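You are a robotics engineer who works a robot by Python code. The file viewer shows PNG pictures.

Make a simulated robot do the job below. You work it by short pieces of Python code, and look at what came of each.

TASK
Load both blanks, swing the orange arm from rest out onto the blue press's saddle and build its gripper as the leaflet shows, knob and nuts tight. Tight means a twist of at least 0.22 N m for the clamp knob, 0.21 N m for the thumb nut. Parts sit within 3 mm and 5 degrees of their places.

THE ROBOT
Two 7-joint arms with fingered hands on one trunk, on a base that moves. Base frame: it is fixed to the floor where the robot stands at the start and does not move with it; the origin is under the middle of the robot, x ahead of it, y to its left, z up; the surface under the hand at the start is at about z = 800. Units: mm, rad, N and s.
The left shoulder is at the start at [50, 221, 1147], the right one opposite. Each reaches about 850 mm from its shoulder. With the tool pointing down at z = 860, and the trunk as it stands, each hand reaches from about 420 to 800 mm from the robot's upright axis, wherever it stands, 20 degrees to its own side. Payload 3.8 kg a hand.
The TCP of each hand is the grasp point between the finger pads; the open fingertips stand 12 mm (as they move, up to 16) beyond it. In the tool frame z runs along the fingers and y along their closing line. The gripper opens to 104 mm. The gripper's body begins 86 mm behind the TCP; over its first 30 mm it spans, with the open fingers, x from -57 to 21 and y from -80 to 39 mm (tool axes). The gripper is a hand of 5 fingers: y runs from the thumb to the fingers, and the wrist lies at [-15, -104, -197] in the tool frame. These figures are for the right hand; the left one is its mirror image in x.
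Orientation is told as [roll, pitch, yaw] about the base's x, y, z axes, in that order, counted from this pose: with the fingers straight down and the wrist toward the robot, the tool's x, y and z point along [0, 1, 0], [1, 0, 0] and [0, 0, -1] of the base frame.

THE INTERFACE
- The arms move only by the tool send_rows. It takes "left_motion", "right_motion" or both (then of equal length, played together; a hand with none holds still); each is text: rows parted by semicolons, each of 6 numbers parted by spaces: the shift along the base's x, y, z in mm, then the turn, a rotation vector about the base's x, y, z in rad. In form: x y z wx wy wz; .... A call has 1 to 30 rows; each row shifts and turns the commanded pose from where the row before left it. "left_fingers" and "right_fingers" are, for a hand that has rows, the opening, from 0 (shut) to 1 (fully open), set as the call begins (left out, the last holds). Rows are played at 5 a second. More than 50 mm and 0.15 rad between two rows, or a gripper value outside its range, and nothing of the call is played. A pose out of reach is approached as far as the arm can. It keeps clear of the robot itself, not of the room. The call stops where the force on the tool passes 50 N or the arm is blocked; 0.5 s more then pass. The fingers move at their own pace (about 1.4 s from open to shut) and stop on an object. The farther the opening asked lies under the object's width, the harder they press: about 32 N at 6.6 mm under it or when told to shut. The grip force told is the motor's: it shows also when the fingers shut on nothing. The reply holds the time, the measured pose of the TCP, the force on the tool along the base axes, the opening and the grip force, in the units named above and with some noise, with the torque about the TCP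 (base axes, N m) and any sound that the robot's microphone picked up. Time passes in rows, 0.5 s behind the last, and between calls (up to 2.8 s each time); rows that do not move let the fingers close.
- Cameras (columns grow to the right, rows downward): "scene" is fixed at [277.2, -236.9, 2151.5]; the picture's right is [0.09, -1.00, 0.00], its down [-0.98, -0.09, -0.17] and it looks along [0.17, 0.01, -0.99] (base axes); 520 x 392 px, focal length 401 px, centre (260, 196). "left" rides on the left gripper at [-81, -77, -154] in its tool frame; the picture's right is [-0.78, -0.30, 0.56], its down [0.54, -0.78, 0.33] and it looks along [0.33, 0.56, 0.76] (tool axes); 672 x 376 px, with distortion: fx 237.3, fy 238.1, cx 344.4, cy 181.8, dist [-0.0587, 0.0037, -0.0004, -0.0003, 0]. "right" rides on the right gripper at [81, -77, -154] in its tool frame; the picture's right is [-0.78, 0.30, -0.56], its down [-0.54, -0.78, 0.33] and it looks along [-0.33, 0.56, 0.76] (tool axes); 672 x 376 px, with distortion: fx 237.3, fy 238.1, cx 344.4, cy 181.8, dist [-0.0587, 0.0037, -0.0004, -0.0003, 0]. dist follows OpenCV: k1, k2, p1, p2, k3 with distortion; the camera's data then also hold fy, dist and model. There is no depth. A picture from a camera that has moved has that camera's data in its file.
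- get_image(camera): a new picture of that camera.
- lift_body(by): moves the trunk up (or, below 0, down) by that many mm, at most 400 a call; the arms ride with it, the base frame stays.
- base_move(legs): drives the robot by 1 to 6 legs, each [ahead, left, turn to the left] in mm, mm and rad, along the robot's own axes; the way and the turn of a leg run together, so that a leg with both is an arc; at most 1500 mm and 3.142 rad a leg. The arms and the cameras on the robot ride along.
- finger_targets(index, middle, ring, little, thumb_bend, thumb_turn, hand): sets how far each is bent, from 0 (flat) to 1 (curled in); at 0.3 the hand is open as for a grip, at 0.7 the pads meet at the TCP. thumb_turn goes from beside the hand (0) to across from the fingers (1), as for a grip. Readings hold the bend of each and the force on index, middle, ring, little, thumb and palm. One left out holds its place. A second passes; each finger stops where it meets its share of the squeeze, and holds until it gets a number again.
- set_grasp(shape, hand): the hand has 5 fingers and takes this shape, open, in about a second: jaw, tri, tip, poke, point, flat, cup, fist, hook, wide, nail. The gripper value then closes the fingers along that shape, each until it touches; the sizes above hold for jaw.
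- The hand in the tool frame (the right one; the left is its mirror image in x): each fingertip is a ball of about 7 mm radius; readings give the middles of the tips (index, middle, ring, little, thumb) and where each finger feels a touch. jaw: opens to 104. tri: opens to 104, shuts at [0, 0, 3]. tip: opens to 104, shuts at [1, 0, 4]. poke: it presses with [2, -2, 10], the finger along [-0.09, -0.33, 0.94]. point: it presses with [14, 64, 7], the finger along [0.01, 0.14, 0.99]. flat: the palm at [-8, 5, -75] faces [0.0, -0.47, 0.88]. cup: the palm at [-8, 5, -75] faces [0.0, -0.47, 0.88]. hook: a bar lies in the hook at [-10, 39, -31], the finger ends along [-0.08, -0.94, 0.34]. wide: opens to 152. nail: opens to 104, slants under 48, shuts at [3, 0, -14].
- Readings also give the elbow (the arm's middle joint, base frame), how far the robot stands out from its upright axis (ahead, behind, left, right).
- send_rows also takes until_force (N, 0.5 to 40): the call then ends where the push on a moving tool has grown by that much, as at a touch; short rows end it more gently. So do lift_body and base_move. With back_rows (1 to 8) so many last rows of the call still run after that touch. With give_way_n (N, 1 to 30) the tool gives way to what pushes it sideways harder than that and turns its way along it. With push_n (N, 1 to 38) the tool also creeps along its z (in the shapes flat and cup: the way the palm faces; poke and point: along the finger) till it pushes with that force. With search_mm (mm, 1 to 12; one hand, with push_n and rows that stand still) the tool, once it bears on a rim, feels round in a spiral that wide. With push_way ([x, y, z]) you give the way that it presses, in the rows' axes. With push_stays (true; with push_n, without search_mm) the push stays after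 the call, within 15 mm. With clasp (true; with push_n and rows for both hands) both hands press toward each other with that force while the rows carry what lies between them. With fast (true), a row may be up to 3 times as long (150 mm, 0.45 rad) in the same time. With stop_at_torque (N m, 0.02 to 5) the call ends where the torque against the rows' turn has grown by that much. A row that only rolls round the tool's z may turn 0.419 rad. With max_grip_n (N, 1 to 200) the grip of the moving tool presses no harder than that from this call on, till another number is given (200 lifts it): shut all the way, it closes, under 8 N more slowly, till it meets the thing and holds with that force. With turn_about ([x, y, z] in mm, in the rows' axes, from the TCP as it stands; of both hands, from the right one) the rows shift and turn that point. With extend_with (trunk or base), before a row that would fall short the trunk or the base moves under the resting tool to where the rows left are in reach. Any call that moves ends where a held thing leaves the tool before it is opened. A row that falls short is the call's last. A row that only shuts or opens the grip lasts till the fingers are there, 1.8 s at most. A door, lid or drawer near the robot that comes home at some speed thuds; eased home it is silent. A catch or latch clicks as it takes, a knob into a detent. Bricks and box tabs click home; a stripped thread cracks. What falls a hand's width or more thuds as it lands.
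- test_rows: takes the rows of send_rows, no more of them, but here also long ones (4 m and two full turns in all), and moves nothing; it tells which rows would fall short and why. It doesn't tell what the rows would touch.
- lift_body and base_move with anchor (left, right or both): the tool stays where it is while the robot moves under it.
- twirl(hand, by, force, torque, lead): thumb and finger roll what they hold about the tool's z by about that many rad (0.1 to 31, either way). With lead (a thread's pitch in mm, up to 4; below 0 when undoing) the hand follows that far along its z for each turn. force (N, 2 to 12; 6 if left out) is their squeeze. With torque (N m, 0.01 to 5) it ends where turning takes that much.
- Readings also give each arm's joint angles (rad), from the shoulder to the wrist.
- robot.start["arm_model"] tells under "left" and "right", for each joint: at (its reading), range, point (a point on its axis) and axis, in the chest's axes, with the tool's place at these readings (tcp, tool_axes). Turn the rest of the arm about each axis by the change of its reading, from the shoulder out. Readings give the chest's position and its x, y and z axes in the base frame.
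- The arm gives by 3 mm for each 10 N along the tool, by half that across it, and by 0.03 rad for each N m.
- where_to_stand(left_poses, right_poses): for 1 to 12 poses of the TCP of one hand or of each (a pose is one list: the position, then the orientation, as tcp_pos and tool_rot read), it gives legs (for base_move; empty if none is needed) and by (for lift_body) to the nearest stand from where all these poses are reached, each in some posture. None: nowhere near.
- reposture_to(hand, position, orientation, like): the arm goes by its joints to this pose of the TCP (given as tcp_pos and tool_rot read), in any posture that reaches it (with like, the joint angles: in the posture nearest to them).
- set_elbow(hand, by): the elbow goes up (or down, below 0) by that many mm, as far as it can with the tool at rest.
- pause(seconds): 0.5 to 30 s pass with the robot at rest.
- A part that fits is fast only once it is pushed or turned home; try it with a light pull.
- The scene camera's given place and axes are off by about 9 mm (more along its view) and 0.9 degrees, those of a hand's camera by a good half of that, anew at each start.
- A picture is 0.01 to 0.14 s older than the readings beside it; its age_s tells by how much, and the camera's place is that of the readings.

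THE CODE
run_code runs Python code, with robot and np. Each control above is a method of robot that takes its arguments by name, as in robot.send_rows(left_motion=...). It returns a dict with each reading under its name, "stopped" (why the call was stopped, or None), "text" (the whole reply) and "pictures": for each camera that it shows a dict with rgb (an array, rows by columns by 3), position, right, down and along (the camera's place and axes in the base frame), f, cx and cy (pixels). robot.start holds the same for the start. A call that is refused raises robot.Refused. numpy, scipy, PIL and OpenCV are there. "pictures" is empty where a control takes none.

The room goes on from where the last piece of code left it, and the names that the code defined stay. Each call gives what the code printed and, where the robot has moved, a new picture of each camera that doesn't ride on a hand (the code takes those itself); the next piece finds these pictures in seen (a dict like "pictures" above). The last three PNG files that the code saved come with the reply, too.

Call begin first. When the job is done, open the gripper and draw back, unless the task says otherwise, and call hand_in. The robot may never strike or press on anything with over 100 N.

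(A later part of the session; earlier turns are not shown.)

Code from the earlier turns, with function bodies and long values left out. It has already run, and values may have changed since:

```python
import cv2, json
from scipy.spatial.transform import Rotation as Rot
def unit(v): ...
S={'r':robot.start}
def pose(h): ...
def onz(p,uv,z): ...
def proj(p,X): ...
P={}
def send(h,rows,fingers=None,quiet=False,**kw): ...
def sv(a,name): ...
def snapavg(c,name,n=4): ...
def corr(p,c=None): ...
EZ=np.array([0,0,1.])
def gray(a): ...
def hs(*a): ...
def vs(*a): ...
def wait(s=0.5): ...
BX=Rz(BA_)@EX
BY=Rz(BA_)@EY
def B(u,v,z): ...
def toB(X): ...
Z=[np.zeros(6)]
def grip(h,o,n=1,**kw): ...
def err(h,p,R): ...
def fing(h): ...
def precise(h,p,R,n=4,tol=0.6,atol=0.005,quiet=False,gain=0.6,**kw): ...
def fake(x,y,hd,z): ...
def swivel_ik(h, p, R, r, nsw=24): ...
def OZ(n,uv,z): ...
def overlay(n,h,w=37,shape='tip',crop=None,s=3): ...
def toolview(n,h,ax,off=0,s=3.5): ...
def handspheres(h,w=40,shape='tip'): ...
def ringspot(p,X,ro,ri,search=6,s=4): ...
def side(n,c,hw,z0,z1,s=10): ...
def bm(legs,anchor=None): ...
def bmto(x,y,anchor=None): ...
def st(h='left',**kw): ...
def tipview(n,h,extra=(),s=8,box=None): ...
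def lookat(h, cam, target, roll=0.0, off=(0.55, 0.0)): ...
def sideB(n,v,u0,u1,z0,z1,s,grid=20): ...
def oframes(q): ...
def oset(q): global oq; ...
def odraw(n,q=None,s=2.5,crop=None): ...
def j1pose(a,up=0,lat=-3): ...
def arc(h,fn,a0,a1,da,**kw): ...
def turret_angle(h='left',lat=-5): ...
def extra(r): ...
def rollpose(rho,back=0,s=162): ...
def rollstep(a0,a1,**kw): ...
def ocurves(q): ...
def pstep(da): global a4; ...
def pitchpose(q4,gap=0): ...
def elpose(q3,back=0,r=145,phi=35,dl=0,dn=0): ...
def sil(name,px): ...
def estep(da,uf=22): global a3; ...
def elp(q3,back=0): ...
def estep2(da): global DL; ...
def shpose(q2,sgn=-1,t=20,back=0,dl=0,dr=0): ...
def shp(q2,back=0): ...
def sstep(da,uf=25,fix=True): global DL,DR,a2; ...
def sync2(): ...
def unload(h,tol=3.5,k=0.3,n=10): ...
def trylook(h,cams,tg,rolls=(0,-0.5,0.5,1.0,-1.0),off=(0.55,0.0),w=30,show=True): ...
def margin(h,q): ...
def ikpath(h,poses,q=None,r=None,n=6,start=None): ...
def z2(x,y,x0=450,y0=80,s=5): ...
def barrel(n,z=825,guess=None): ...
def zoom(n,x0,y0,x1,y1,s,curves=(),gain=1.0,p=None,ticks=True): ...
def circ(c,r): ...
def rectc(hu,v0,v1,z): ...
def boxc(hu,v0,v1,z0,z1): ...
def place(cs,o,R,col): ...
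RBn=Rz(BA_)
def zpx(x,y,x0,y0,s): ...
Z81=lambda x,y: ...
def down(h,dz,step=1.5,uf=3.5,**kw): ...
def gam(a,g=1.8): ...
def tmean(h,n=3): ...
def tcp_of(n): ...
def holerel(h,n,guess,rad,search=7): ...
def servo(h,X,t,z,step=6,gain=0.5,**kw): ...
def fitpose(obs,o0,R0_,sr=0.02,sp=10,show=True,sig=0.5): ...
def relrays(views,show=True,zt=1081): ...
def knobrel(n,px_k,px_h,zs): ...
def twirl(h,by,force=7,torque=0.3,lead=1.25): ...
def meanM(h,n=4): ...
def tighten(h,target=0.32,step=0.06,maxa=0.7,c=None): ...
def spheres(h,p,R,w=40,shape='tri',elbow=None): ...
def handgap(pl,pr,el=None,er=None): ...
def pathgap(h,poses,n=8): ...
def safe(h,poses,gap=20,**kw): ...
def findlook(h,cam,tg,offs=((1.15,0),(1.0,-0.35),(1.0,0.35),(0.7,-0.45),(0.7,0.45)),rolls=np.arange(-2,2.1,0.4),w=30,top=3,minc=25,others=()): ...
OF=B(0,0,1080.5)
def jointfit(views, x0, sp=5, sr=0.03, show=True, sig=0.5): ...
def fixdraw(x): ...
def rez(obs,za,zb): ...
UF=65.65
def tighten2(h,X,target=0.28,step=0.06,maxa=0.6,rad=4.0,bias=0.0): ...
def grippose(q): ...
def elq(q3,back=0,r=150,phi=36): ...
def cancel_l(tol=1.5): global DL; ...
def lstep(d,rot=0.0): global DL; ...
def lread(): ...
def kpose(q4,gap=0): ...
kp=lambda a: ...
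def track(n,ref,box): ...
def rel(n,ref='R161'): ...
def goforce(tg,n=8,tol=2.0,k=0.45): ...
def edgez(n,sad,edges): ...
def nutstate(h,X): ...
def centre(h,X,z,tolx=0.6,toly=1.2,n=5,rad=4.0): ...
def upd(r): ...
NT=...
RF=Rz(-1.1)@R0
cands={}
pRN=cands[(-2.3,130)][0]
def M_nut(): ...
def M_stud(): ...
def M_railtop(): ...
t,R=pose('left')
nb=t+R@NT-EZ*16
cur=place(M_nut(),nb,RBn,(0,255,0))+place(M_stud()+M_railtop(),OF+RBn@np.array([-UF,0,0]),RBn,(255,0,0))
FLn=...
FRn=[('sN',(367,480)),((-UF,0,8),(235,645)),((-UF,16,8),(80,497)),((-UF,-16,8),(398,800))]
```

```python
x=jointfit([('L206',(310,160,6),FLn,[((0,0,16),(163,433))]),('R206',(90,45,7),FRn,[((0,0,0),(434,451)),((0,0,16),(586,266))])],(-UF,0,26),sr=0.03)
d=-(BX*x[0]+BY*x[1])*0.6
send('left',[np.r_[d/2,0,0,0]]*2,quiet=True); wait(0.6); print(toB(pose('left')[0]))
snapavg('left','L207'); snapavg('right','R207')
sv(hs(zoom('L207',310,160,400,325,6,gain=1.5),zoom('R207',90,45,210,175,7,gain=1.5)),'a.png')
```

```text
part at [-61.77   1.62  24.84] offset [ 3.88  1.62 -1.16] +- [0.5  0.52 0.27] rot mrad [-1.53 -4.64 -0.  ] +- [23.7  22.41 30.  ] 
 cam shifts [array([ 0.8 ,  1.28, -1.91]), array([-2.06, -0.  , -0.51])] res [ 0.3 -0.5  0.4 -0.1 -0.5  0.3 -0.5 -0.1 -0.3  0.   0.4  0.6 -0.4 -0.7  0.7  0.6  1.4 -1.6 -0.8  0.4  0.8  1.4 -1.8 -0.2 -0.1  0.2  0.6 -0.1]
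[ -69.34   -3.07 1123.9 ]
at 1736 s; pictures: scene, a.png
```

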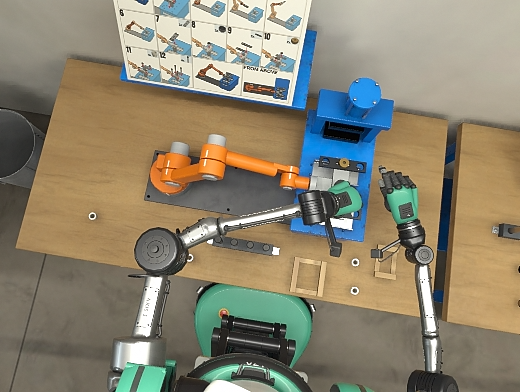

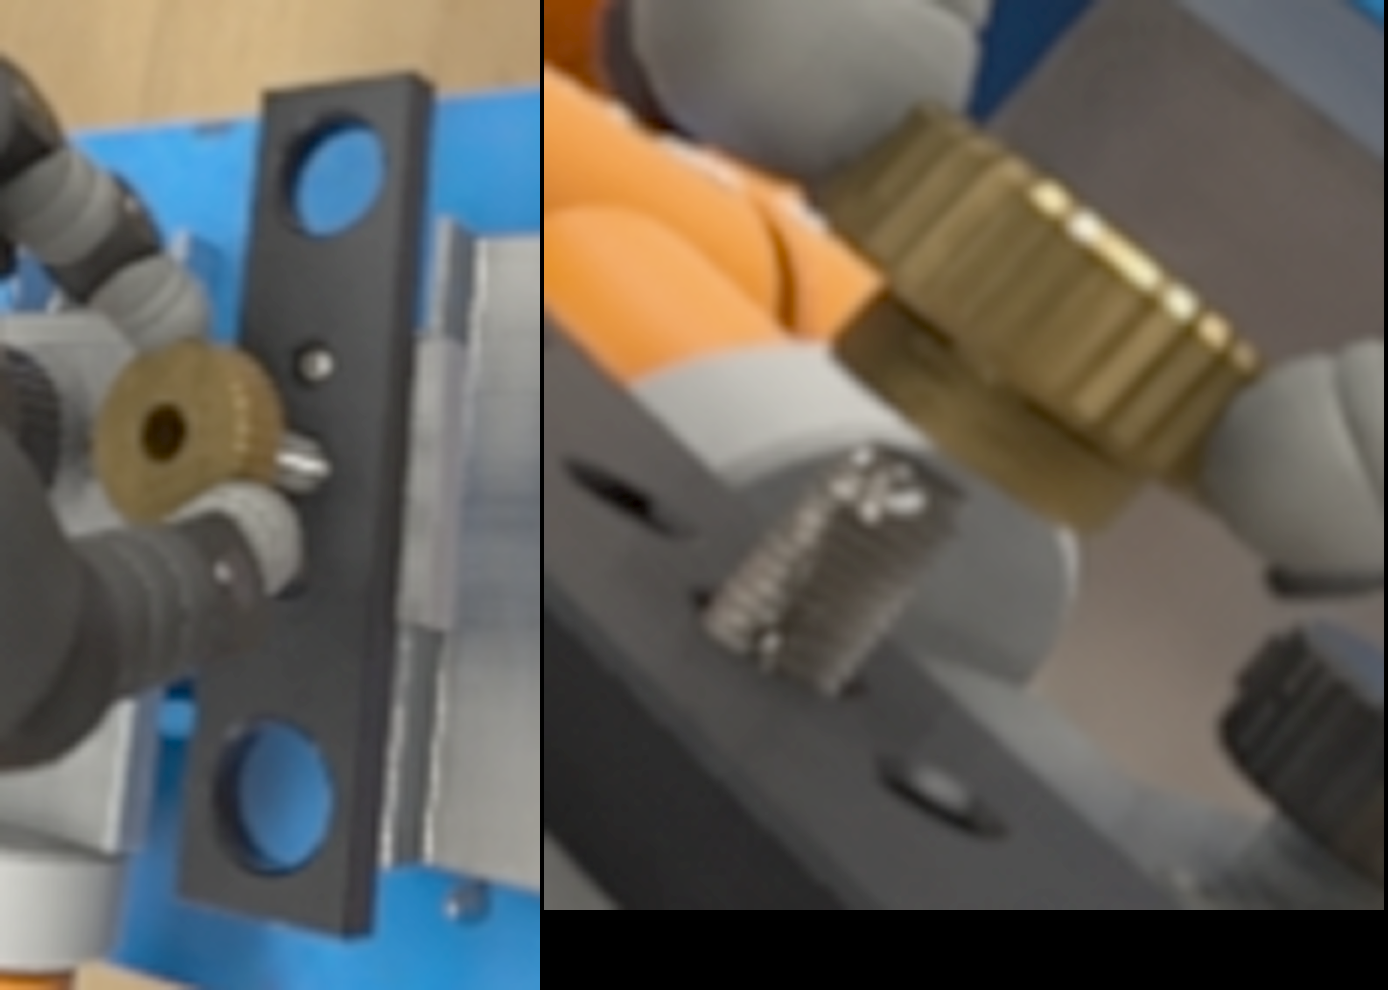

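```python
def track(n0,n1,zs,obs,hw=8,search=12,minc=0.75,up=4):
    a=cv2.resize(P[n0]['rgb'],None,fx=up,fy=up,interpolation=cv2.INTER_CUBIC).astype(np.float32); b=cv2.resize(P[n1]['rgb'],None,fx=up,fy=up,interpolation=cv2.INTER_CUBIC).astype(np.float32)
    out=[]; sc=[]
    for l,px in obs:
        c=(zpx(*px,*zs)+0.5)*up-0.5; cx,cy=int(round(c[0])),int(round(c[1])); w=hw*up; s=search*up
        if min(cx,cy)-w-s<0: s=min(cx,cy)-w
        if s<4: continue
        T=a[cy-w:cy+w+1,cx-w:cx+w+1]; I=b[cy-w-s:cy+w+s+1,cx-w-s:cx+w+s+1]
        m=cv2.matchTemplate(I,T,cv2.TM_CCOEFF_NORMED); _,mx,_,loc=cv2.minMaxLoc(m); sc.append(round(mx,2))
        if mx>minc: out.append((l,tuple(np.array(px)+(np.array(loc)-s)/up*zs[2])))
    track.sc=sc
    return out
NLn=[((0,0,16),(163,433))]; NRn=[((0,0,0),(434,451)),((0,0,16),(586,266))]
def nutfit(l,r,z=25):
    zl=(310,160,6); zr=(90,45,7)
    fl=track('L206',l,zl,FLn,hw=7); print(track.sc); nl=track('L206',l,zl,NLn,hw=7); fr=track('R206',r,zr,FRn,hw=9); print(track.sc)
    c=track('R206',r,zr,[(0,(500,360))],hw=26,search=15,minc=0.5); dd=np.array(c[0][1])-[500,360]; print(track.sc,dd)
    return jointfit([(l,zl,fl,nl),(r,zr,fr,[(a,tuple(np.array(b)+dd)) for a,b in NRn])],(-UF,0,z),sr=0.03)
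x=nutfit('L207','R207')
```

```text
[1.0, 1.0, 0.99, 1.0, 0.96, 1.0, 1.0]
[0.95, 0.49, 1.0, 0.99]
[0.91] [-14. -14.]
part at [-63.88   0.81  25.38] offset [1.77 0.81 0.38] +- [0.5  0.52 0.27] rot mrad [  3.78 -12.39   0.  ] +- [23.68 22.15 30.  ] 
 cam shifts [array([ 1.12,  1.17, -1.33]), array([-2.08, -0.03, -0.39])] res [ 0.3 -0.6  0.5 -0.2 -0.5  0.1 -0.4 -0.  -0.2  0.1  0.3  0.7 -0.4 -0.7  0.5  0.6  1.3 -1.5  0.5  1.6 -2.1 -0.  -0.3  0.4  0.8 -0.4]
at 1736 s; pictures: none, as the robot has not moved
```

```python
for i in range(4):
    d=-(BX*x[0]+BY*x[1])*0.7
    send('left',[np.r_[d,0,0,0]],quiet=True); wait(0.6); print(toB(pose('left')[0]))
    snapavg('left','L208'); snapavg('right','R208'); x=nutfit('L208','R208')
    if np.abs(x[:2]).max()<0.7: break
sv(hs(zoom('L208',310,160,400,325,6,gain=1.5),zoom('R208',90,45,210,175,7,gain=1.5)),'a.png')
```

```text
[ -69.83   -1.6  1123.6 ]
[0.99, 1.0, 0.98, 1.0, 0.92, 1.0, 1.0]
[0.9, 0.47, 1.0, 0.96]
[0.89] [-15.75 -15.75]
part at [-64.55   0.14  25.63] offset [1.1  0.14 0.63] +- [0.5  0.52 0.27] rot mrad [  5.72 -11.49   0.  ] +- [23.68 22.13 30.  ] 
 cam shifts [array([ 2.57,  1.11, -1.85]), array([-2.51, -0.6 , -0.19])] res [ 0.1 -0.4  0.5 -0.2 -0.5 -0.  -0.6  0.1 -0.2 -0.   0.3  0.6 -0.5 -0.9  0.7  0.8  1.3 -1.5  0.5  1.6 -2.1 -0.  -0.3  0.5  0.9 -0.4]
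[ -71.11   -1.97 1122.9 ]
[0.99, 0.99, 0.98, 1.0, 0.83, 1.0, 1.0]
[0.71, 0.5, 1.0, 0.84]
[0.89] [-28.   -12.25]
part at [-64.96   0.02  24.27] offset [ 0.69  0.02 -0.73] +- [0.5  0.52 0.31] rot mrad [ 11.84 -16.59  -0.  ] +- [23.66 21.88 30.  ] 
 cam shifts [array([ 1.65,  1.43, -1.93]), array([-1.  ,  0.11, -1.26])] res [ 0.2 -0.5  0.5 -0.3 -0.5  0.1 -0.4  0.  -0.4  0.1  0.3  0.5 -0.5 -1.   0.8  0.9  0.6  0.4 -1.2 -0.4 -0.5  0.7  1.1 -0.6]
at 1739 s; pictures: scene, a.png
```

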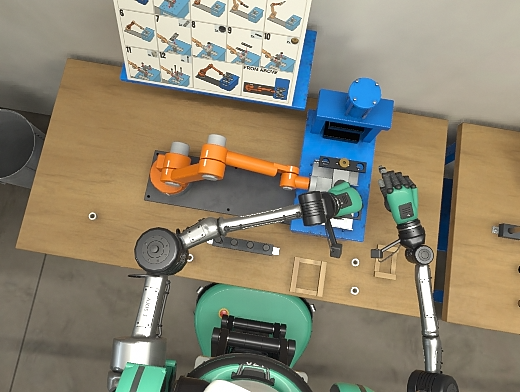

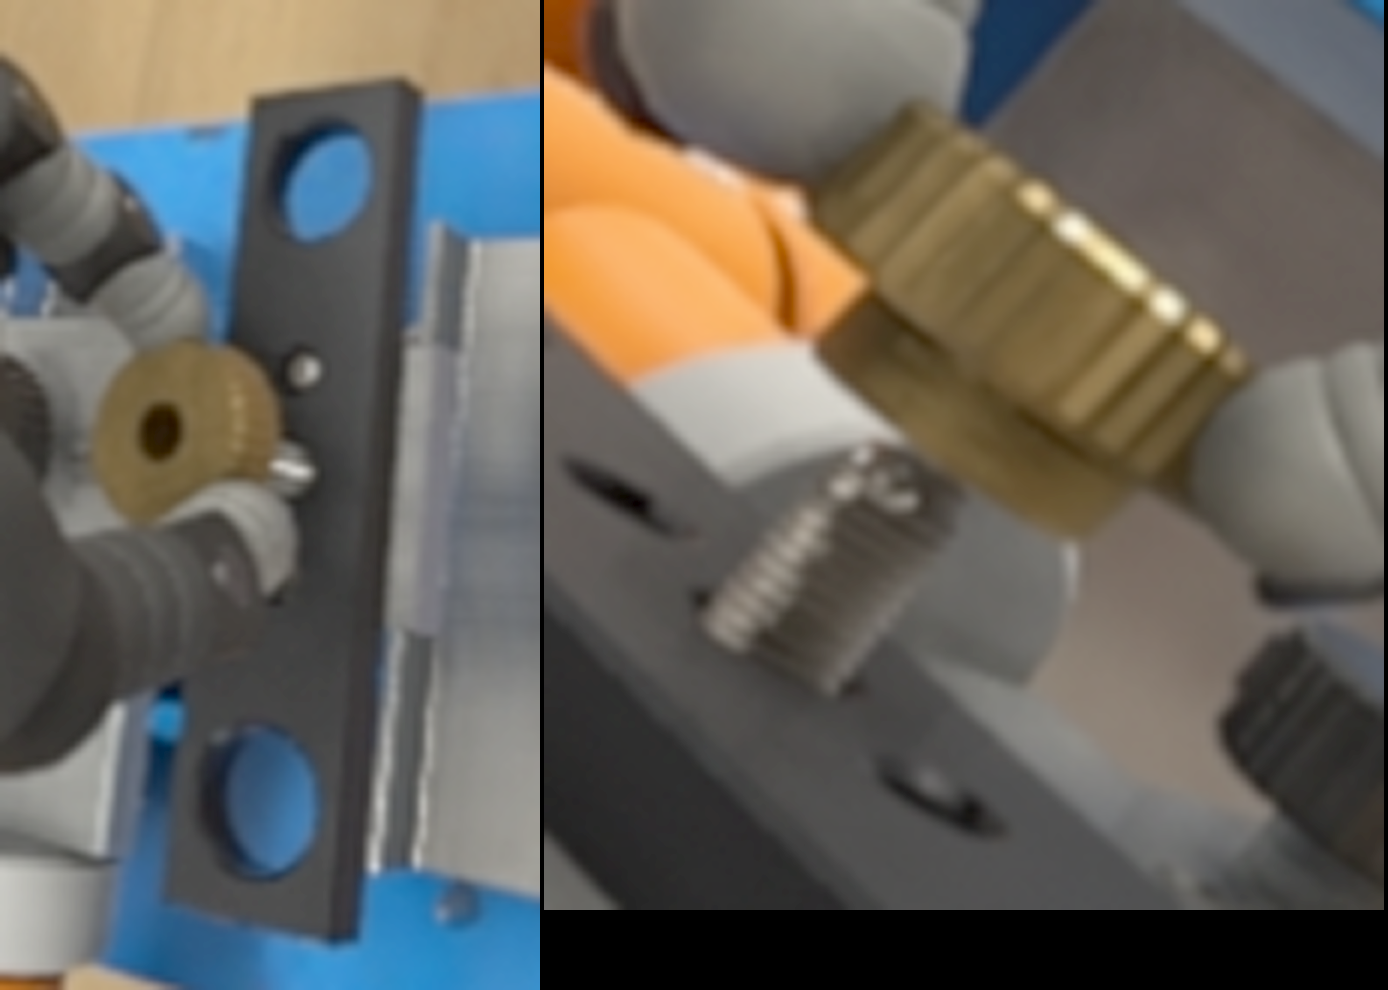

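```python
r=send('left',Z*15,push_n=2.5); r=wait(0.6); print(toB(pose('left')[0])); fing('left')
snapavg('left','L209'); snapavg('right','R209')
sv(hs(zoom('L209',310,160,400,325,6,gain=1.5),zoom('R209',90,45,210,175,7,gain=1.5)),'a.png')
```

```text
t=1741.9 left pos [434.2, -448.0, 1119.7] rot [0.0, -0.004, -1.1] F [-1.8, -2.2, 2.2] M [-0.02, 0.01, -0.01] w 14.0 g 6.7 stop: None left_mean force=[-1.21, -1.06, 1.34] left_touch=[[3.7, 11.8, 9.3], None, None, None, [1.2, -8.4, 4.8]] right_mean force=[-0.03, -0.17, -0.21] left joints allow a turn about the tool's z of=[1.047, -1.745]
[ -72.22   -3.44 1119.9 ]
left w 14.0 g 6.7 ff [5.5, 0.0, 0.0, 0.0, 4.8, 0.0] tips [[-0.5, 13.0, 3.1], [-1.9, -11.2, 1.5]] F [-1.96, -2.11, 2.05] M [0.0, 0.01, 0.01] left_touch=[[3.8, 12.6, 8.8], None, None, None, [2.4, -9.8, 5.0]]
at 1743 s; pictures: scene, a.png
```

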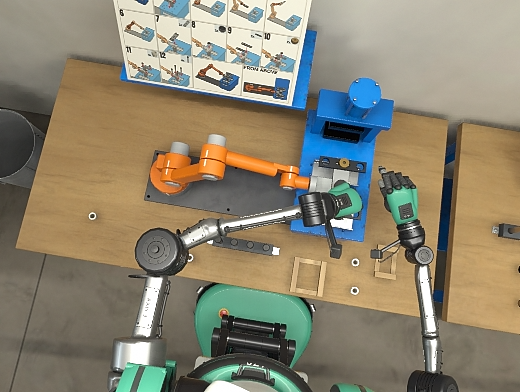

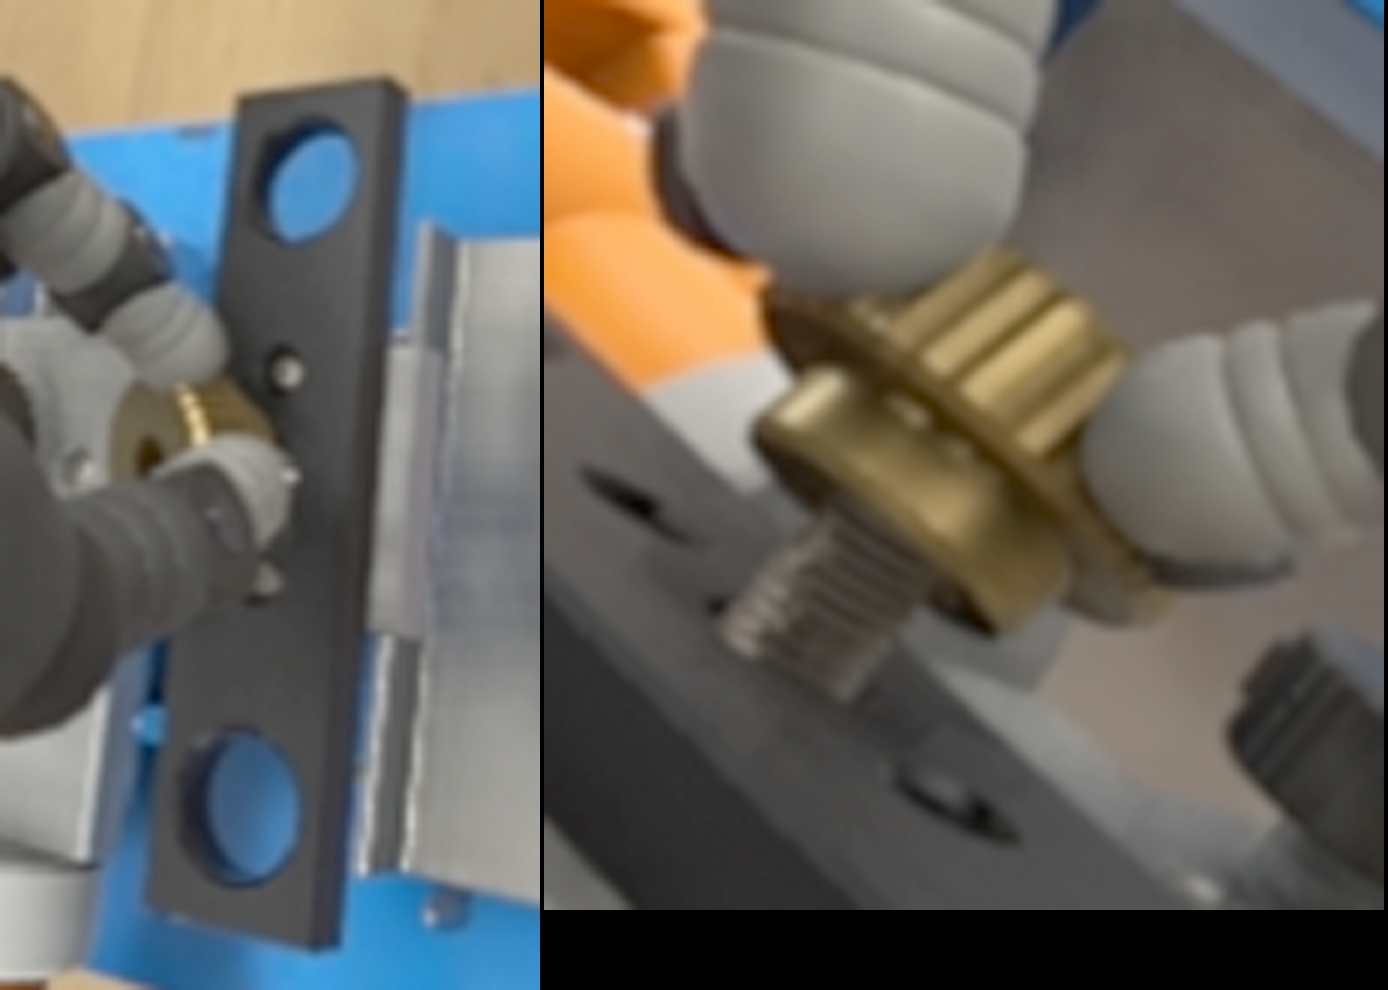

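```python
grip('left',0.22,n=3); fing('left')
snapavg('left','L210'); snapavg('right','R210')
sv(hs(zoom('L210',310,160,400,325,6,gain=1.5),zoom('R210',90,45,210,175,7,gain=1.5)),'a.png')
```

```text
left w 22.3 g 0.0 ff [0.3, 0.1, 0.1, 0.1, 0.4, 0.0] tips [[-0.4, 17.6, 4.1], [-2.0, -16.0, 2.1]] F [-0.89, -0.78, 0.69] M [0.03, 0.02, 0.02] left_touch=[None, None, None, None, [0.0, -10.0, 4.1]]
at 1744 s; pictures: scene, a.png
```

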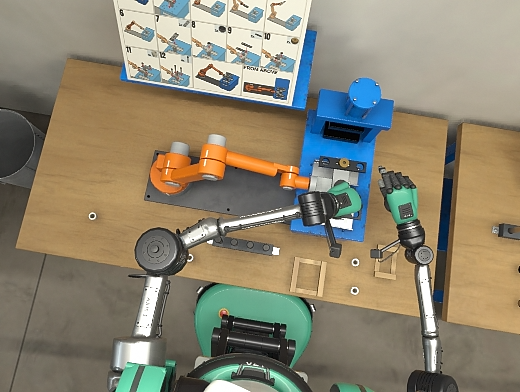

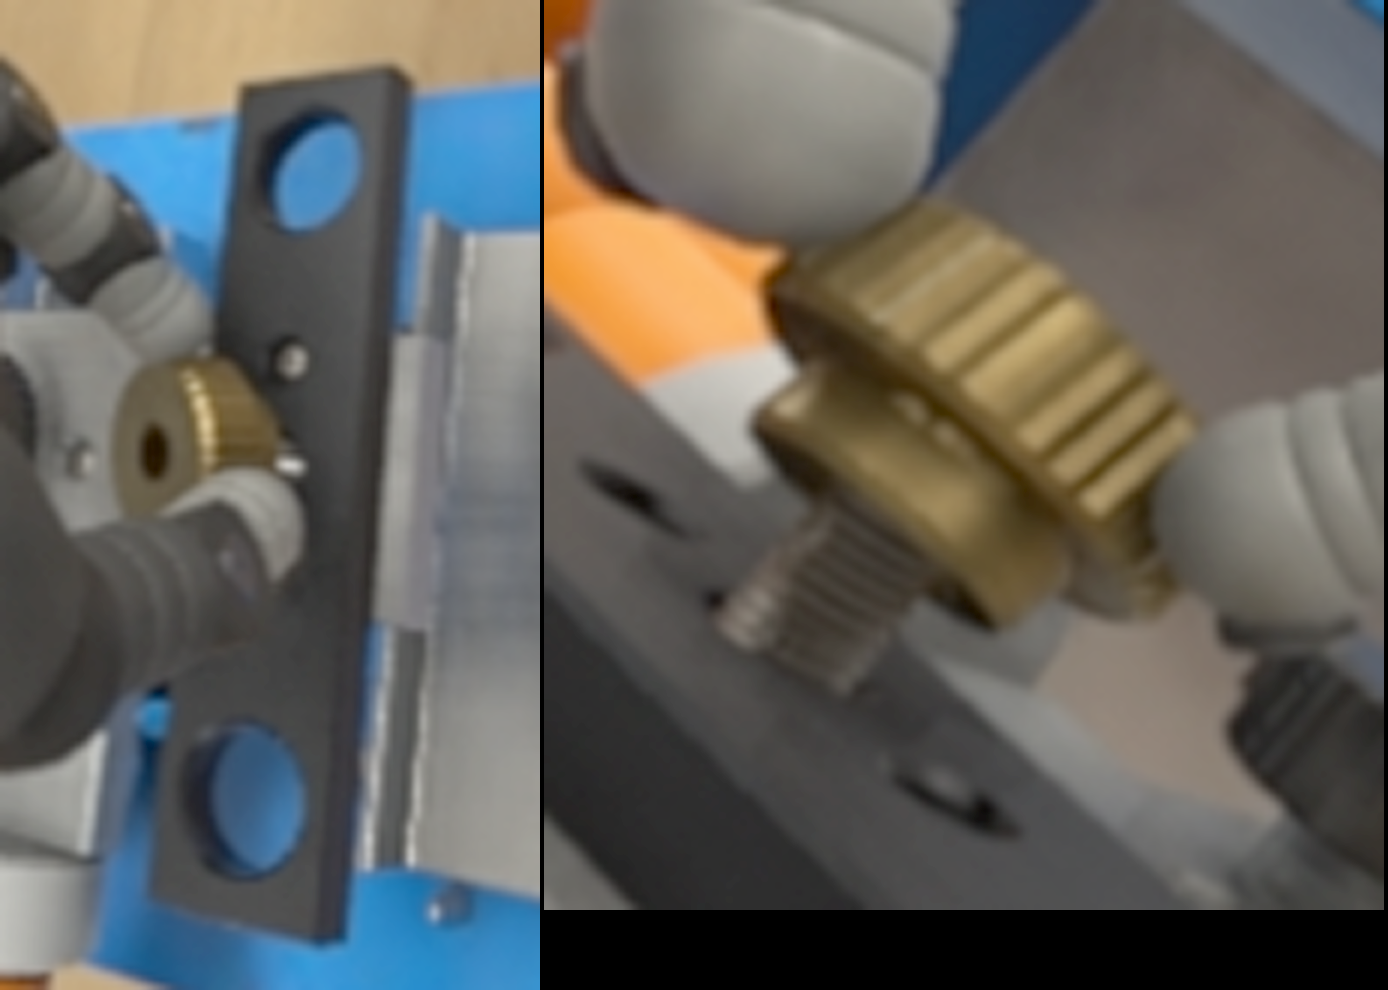

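```python
zl=(310,160,6); zr=(90,45,7)
fl=track('L206','L210',zl,FLn,hw=7); fr=track('R206','R210',zr,FRn[1:],hw=9); print(track.sc)
o=544
fr=[((-UF,0,8),(778-o,655)),((-UF,16,8),(632-o,497)),((-UF,-16,8),(953-o,797))]
x=jointfit([('L210',zl,fl,[((0,0,16),(155,453))]),('R210',zr,fr,[((0,0,0),(877-o,530)),((0,0,6),(960-o,447))])],(-UF,0,19),sr=0.3)
Rn=RBn@Rot.from_rotvec(x[3:6]).as_matrix(); nb=OF+RBn@(np.array([-UF,0,19])+x[:3])
cur=place([circ((0,0,16),12),circ((0,0,6),12),circ((0,0,16),4),circ((0,0,0),8)],nb,Rn,(0,255,0))+place(M_stud()+M_railtop(),OF+RBn@np.array([-UF,0,0]),RBn,(255,0,0))
sv(hs(zoom('L210',310,160,400,325,6,cur,gain=1.5),zoom('R210',90,45,210,175,7,cur,gain=1.5)),'a.png')
```

```text
[0.6, 0.98, 0.79]
part at [-65.27   0.55  17.39] offset [ 0.38  0.55 -1.61] +- [2.21 2.42 0.69] rot mrad [-91.5  243.81  -0.  ] +- [159.15 150.67 297.73] 
 cam shifts [array([ 1.09,  0.76, -1.75]), array([ 2.05,  3.93, -0.94])] res [ 0.3 -0.4  0.6 -0.1 -0.7  0.2 -0.3  0.  -0.1  0.5  0.2  0.7 -0.2 -0.9  0.4  0.1  0.7 -1.3  0.3  0.5 -1.1  0.8  0.6 -1.  -0.5  1. ]
at 1744 s; pictures: a.png
```

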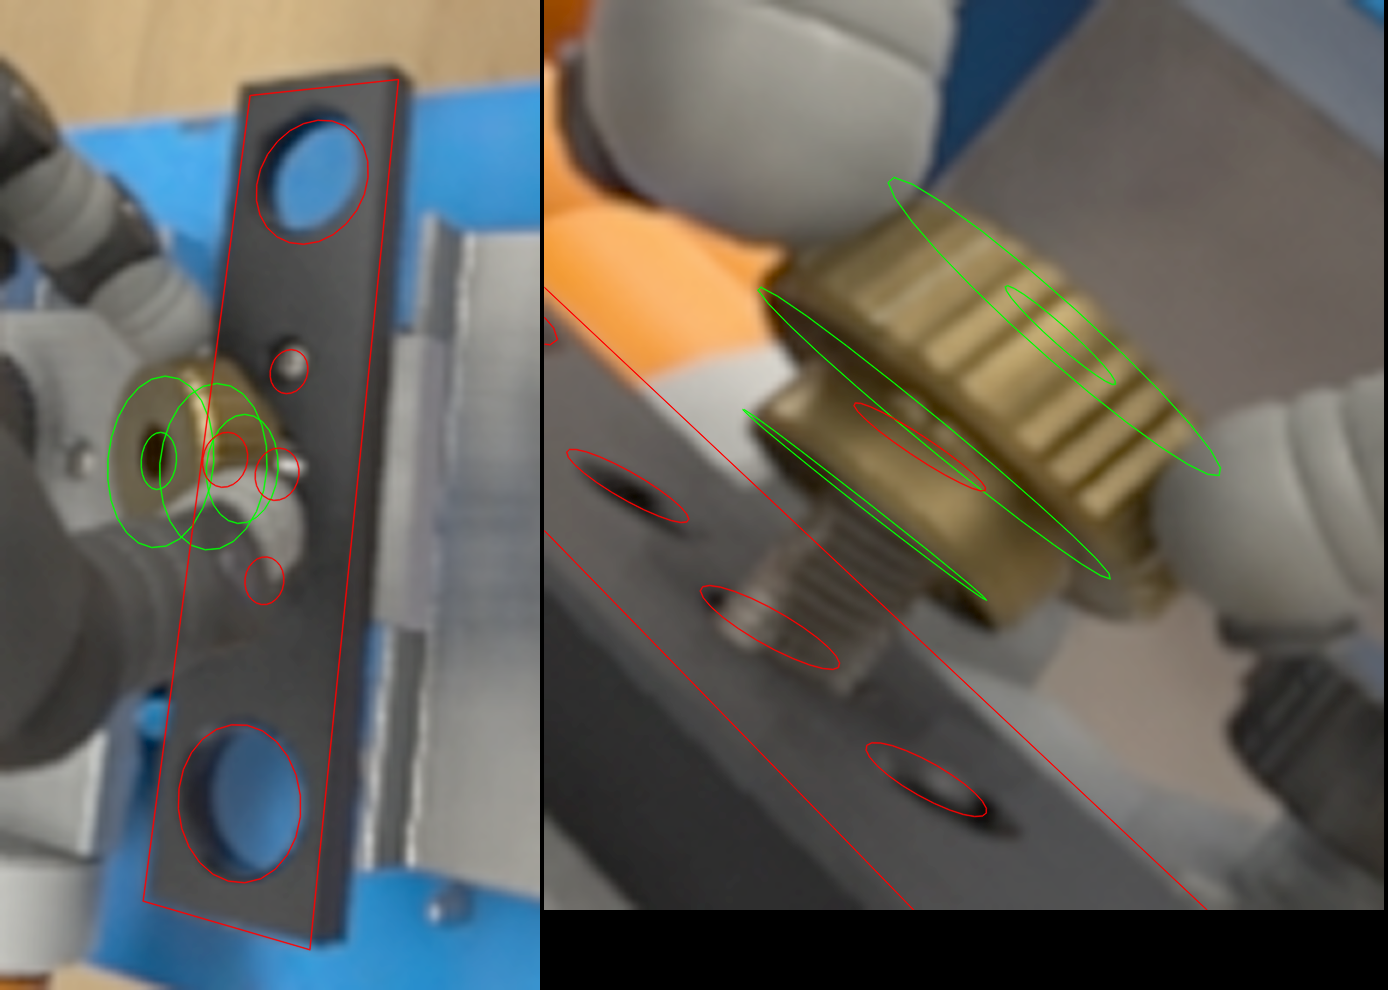

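```python
grip('left',0.36,n=3); fing('left')
snapavg('left','L211'); snapavg('right','R211')
sv(hs(zoom('L211',310,160,400,325,6,gain=1.5),zoom('R211',90,45,210,175,7,gain=1.5)),'a.png')
```

```text
left w 39.9 g 0.1 ff [0.1, 0.0, 0.0, 0.0, 0.0, 0.0] tips [[-0.6, 25.5, 4.1], [-0.4, -26.9, 2.9]] F [-0.23, -0.13, -0.06] M [0.01, -0.02, -0.01]
at 1745 s; pictures: scene, a.png
```

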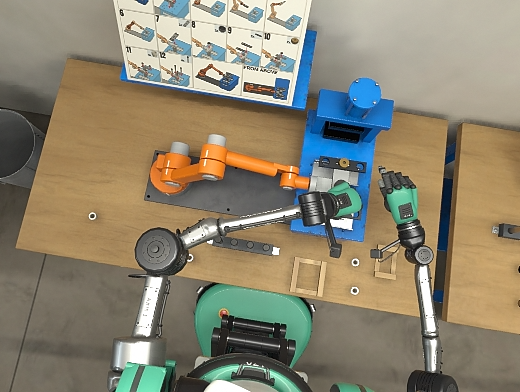

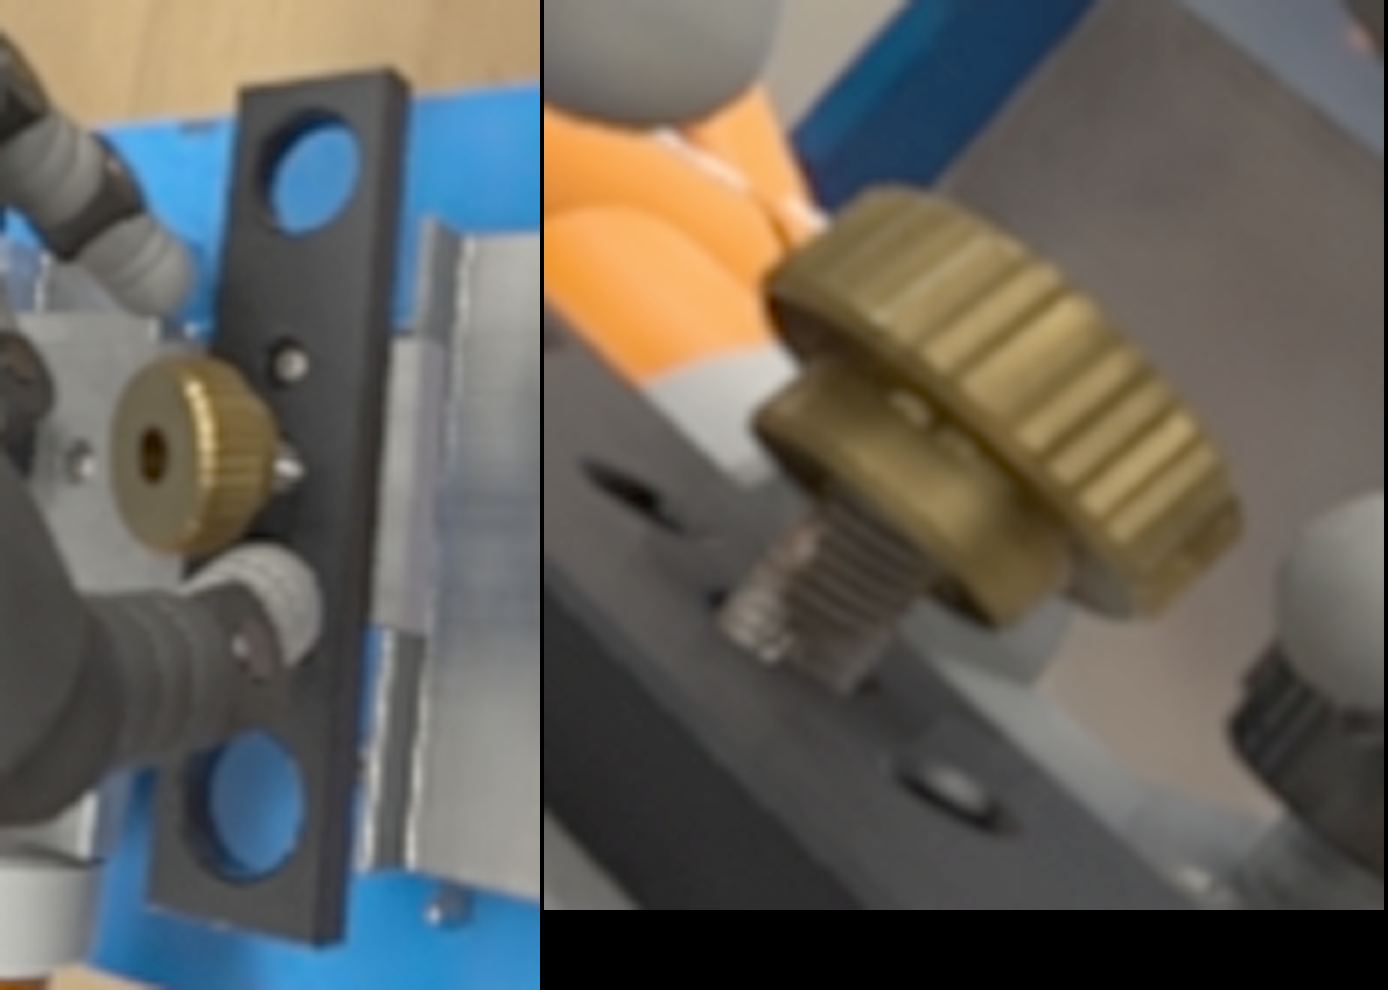

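```python
ax=RBn@unit(np.array([0.40,0.13,0.91]))
def nutrel(n,px=None):
    p=corr(n); t,R=pose('left')
    g=gray(P[n]['rgb']).astype(np.float32); 
    if px is None:
        px=zpx(*track('L211',n,zl,[(0,(155,455))],hw=6,search=16,minc=0.5)[0][1],*zl)
    Xt=onz(p,px,1113.8); c=Xt-5*ax; print('rim centre',toB(c),'tcp',toB(t),'in tool',R.T@(c-t)); return c,t
c,t=nutrel('L211',zpx(155,455,*zl))
d=c+EZ*3.5-t; print(d)
send('left',[np.r_[d[0]*0.8/3,d[1]*0.8/3,0,0,0,0]]*3+[np.r_[0,0,d[2]/3,0,0,0]]*3,quiet=True,until_force=3); wait(0.6)
snapavg('left','L212'); snapavg('right','R212'); c,t=nutrel('L212')
sv(hs(zoom('L212',310,160,400,325,6,gain=1.5),zoom('R212',90,45,220,185,6,gain=1.5)),'a.png')
```

```text
rim centre [ -63.18    0.34 1109.26] tcp [ -69.58   -2.48 1119.  ] in tool [6.96 0.77 9.73]
[ 6.55  2.44 -6.24]
rim centre [ -64.54    0.74 1109.26] tcp [ -65.07   -0.71 1113.4 ] in tool [ 1.2  -0.99  4.13]
at 1747 s; pictures: scene, a.png
```

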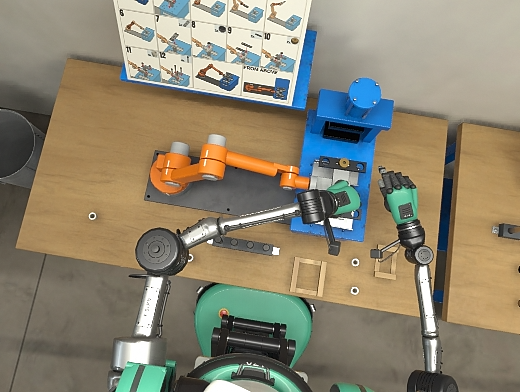

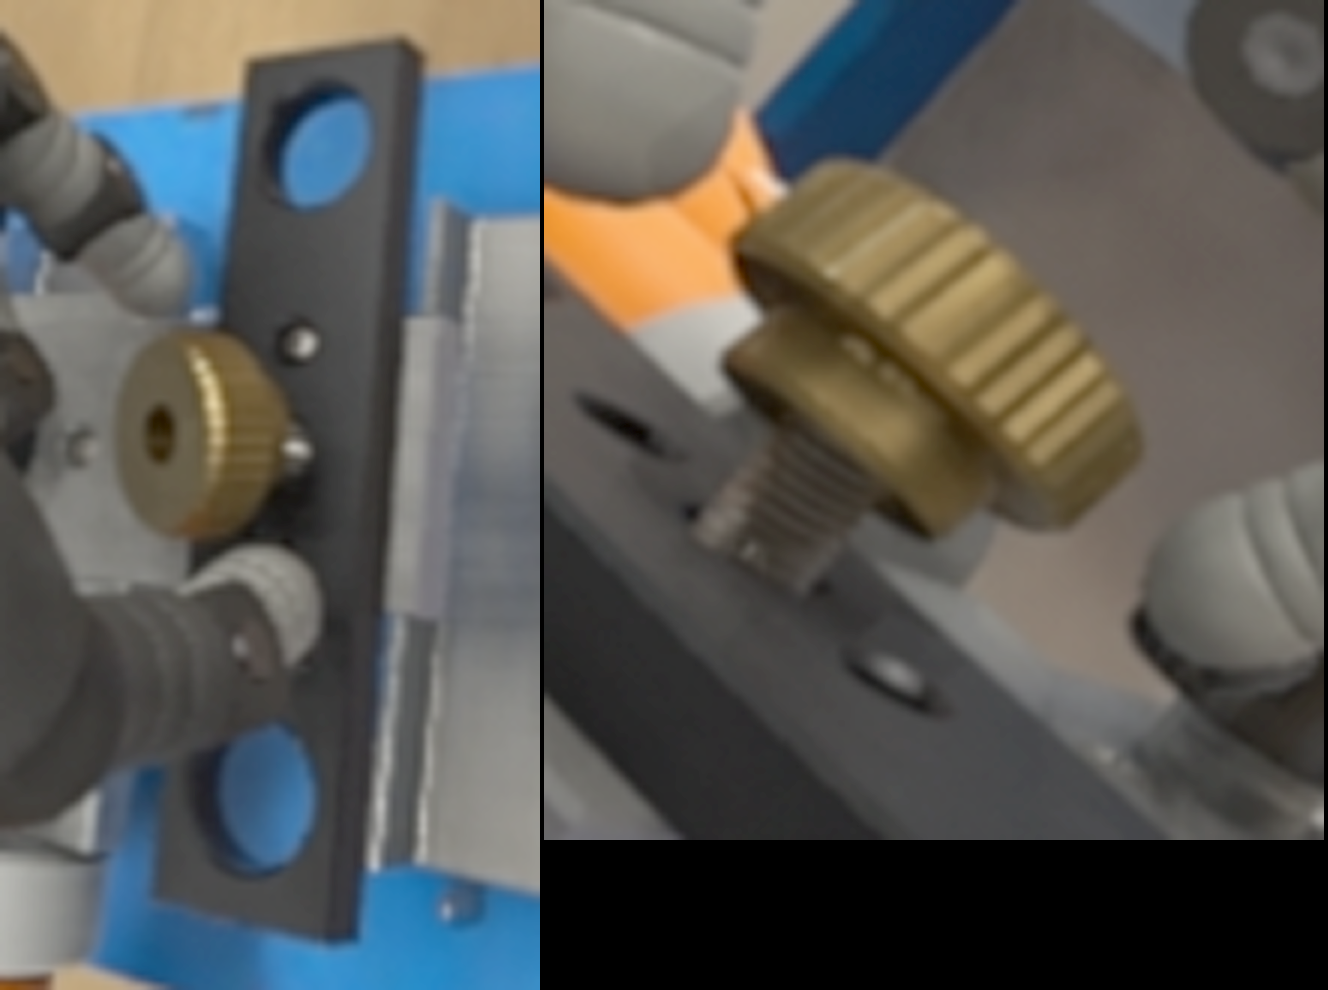

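```python
send('left',[np.r_[0.4,0.6,0,0,0,0]],quiet=True)
grip('left',26/104,n=3,max_grip_n=8); grip('left',22.5/104,n=3); wait(0.5); fing('left')
ims=[]
def shot(n):
    snapavg('right',n,2); return zoom(n,95,55,205,165,4,gain=1.5)
ims.append(shot('R213'))
dh=-unit(np.r_[ax[:2],0])
for i in range(3):
    send('left',[np.r_[dh*1.1,0,0,0]],quiet=True); M,F=meanM('left',1); print(toB(pose('left')[0]),RBn.T@F,S['r']['left_width'],S['r']['left_finger forces']); ims.append(shot('R214'))
    if np.linalg.norm(F)>4: break
sv(hs(*ims),'a.png')
```

```text
left w 25.1 g 7.7 ff [7.2, 0.0, 0.1, 0.0, 7.4, 0.0] tips [[-0.8, 18.5, 4.4], [0.2, -18.7, 2.8]] F [-0.09, -0.27, -0.01] M [0.0, 0.0, 0.01] left_touch=[[-0.6, 14.6, 4.0], None, None, None, [-0.1, -13.5, 2.6]]
[ -66.38    1.01 1113.5 ] [ 0.4  -0.08 -0.08] 25.1 [7.3, 0.0, 0.1, 0.0, 7.3, 0.1]
[ -67.8    -0.37 1113.5 ] [0.82 0.22 0.32] 25.0 [7.0, 0.1, 0.0, 0.0, 7.0, 0.1]
[ -69.02   -0.15 1112.7 ] [ 1.15  0.22 -0.22] 24.9 [7.0, 0.1, 0.1, 0.0, 6.8, 0.1]
at 1754 s; pictures: scene, a.png
```

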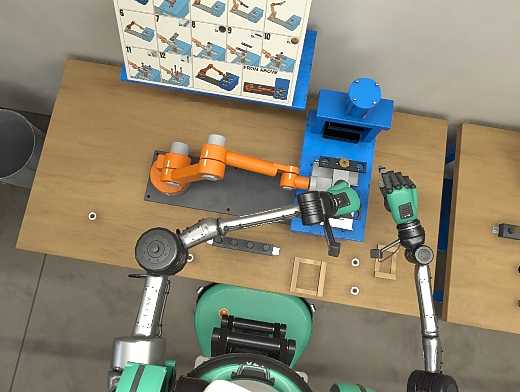

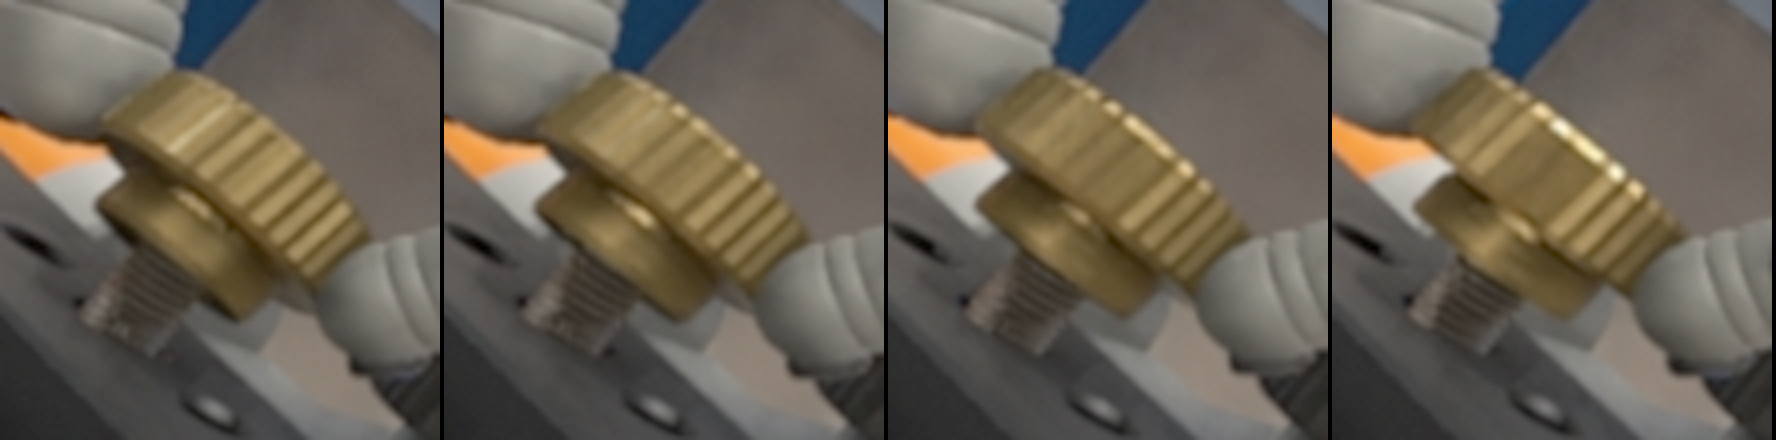

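```python
snapavg('left','L215'); snapavg('right','R215')
fl=track('L206','L215',zl,FLn,hw=7); nl=track('L206','L215',zl,NLn,hw=7); print(track.sc,nl)
x=jointfit([('L215',zl,fl,nl)],(-UF,0,17.3),sr=0.001,sp=np.array([5,5,0.3]))
sv(hs(zoom('L215',310,160,400,325,6,gain=1.5),zoom('R215',90,45,210,175,7,gain=1.5)),'a.png')
```

```text
[0.98] [((0, 0, 16), (np.float64(160.0), np.float64(425.5)))]
part at [-64.02   0.42  17.3 ] offset [1.63 0.42 0.  ] +- [0.61 0.46 0.3 ] rot mrad [-0.  0. -0.] +- [1. 1. 1.] 
 cam shifts [array([ 2.3 ,  1.11, -1.17])] res [ 0.5 -0.6  0.5 -0.1 -0.5  0.2 -0.3 -0.  -0.6  0.6  0.4  0.9  0.  -0.8  0.  -0. ]
at 1754 s; pictures: a.png
```

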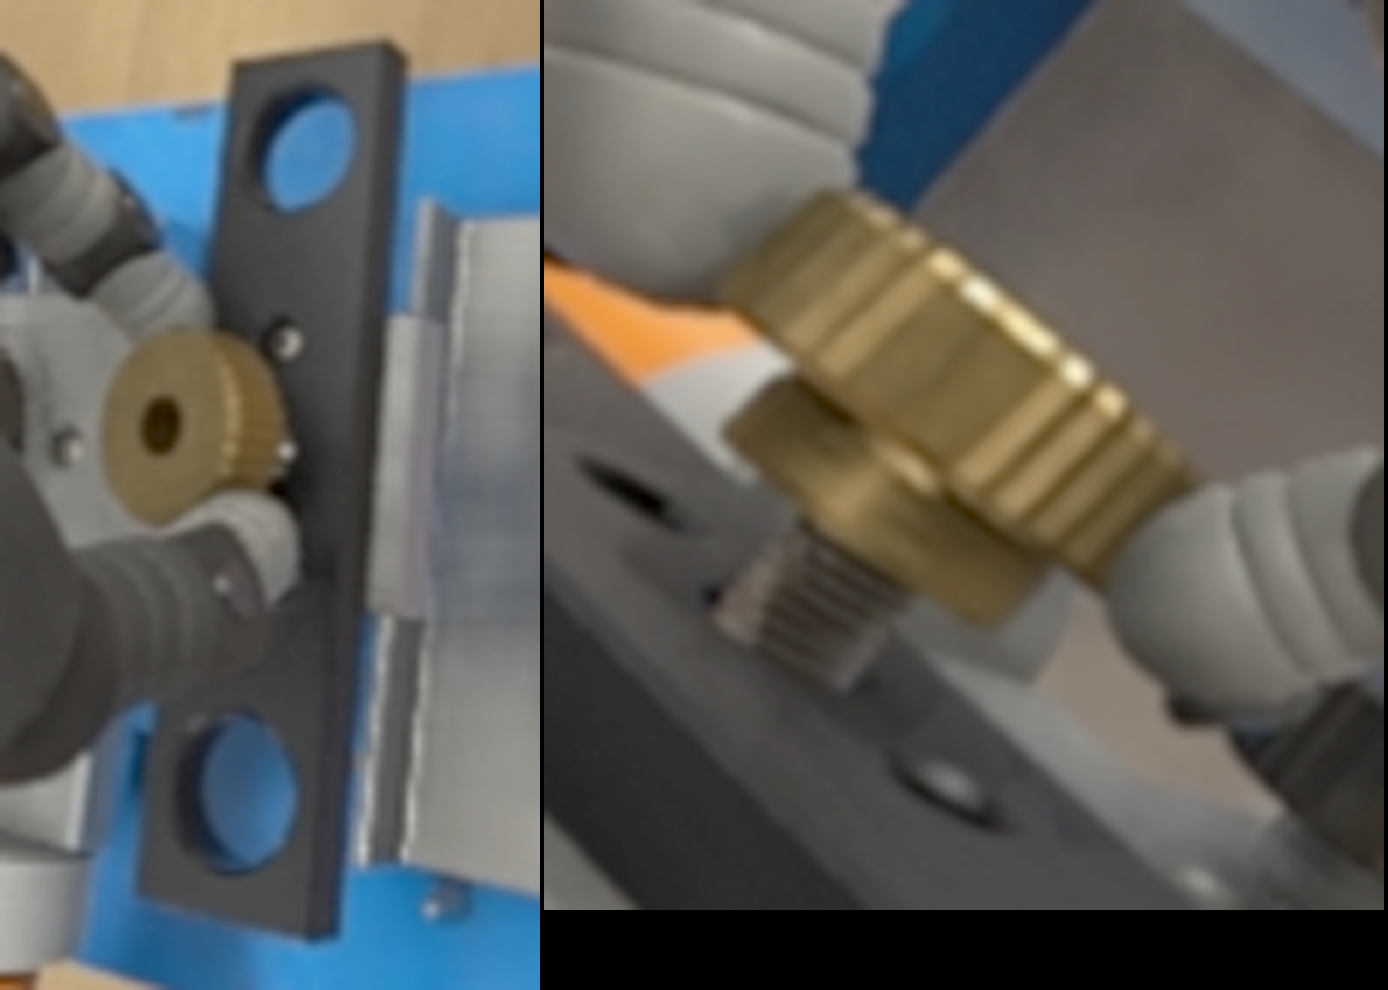

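```python
def topfit(n,z):
    snapavg('left',n,3); fl=track('L206',n,zl,FLn,hw=7); nl=track('L206',n,zl,NLn,hw=7)
    return jointfit([(n,zl,fl,nl)],(-UF,0,z),sr=0.001,sp=np.array([5,5,0.3]),show=False)[:2]
send('left',[np.r_[dh*0.9,0,0,0]],quiet=True); M,F=meanM('left',1); print(toB(pose('left')[0]),RBn.T@F,topfit('L216',17.0)); ims=[shot('R216')]
for i in range(3):
    send('left',[np.r_[0,0,-1.3,0,0,0]],quiet=True); M,F=meanM('left',1); t=pose('left')[0]
    print(toB(t),RBn.T@F,S['r']['left_width'],topfit('L217',t[2]-1112.7+17.2)); ims.append(shot('R217'))
    if F[2]>1.8: break
sv(hs(*ims),'a.png')
```

```text
[ -69.12   -0.15 1112.7 ] [ 1.44  0.3  -0.17] [1.66 0.12]
[ -68.59   -0.62 1111.9 ] [0.11 0.39 0.15] 25.2 [-0.12 -0.2 ]
[ -68.38   -0.71 1111.6 ] [-0.57 -0.23  0.25] 25.3 [ 0.   -0.28]
[ -69.84   -1.4  1110.1 ] [-0.66 -1.6   1.45] 24.1 [-0.26 -0.58]
at 1758 s; pictures: scene, a.png
```

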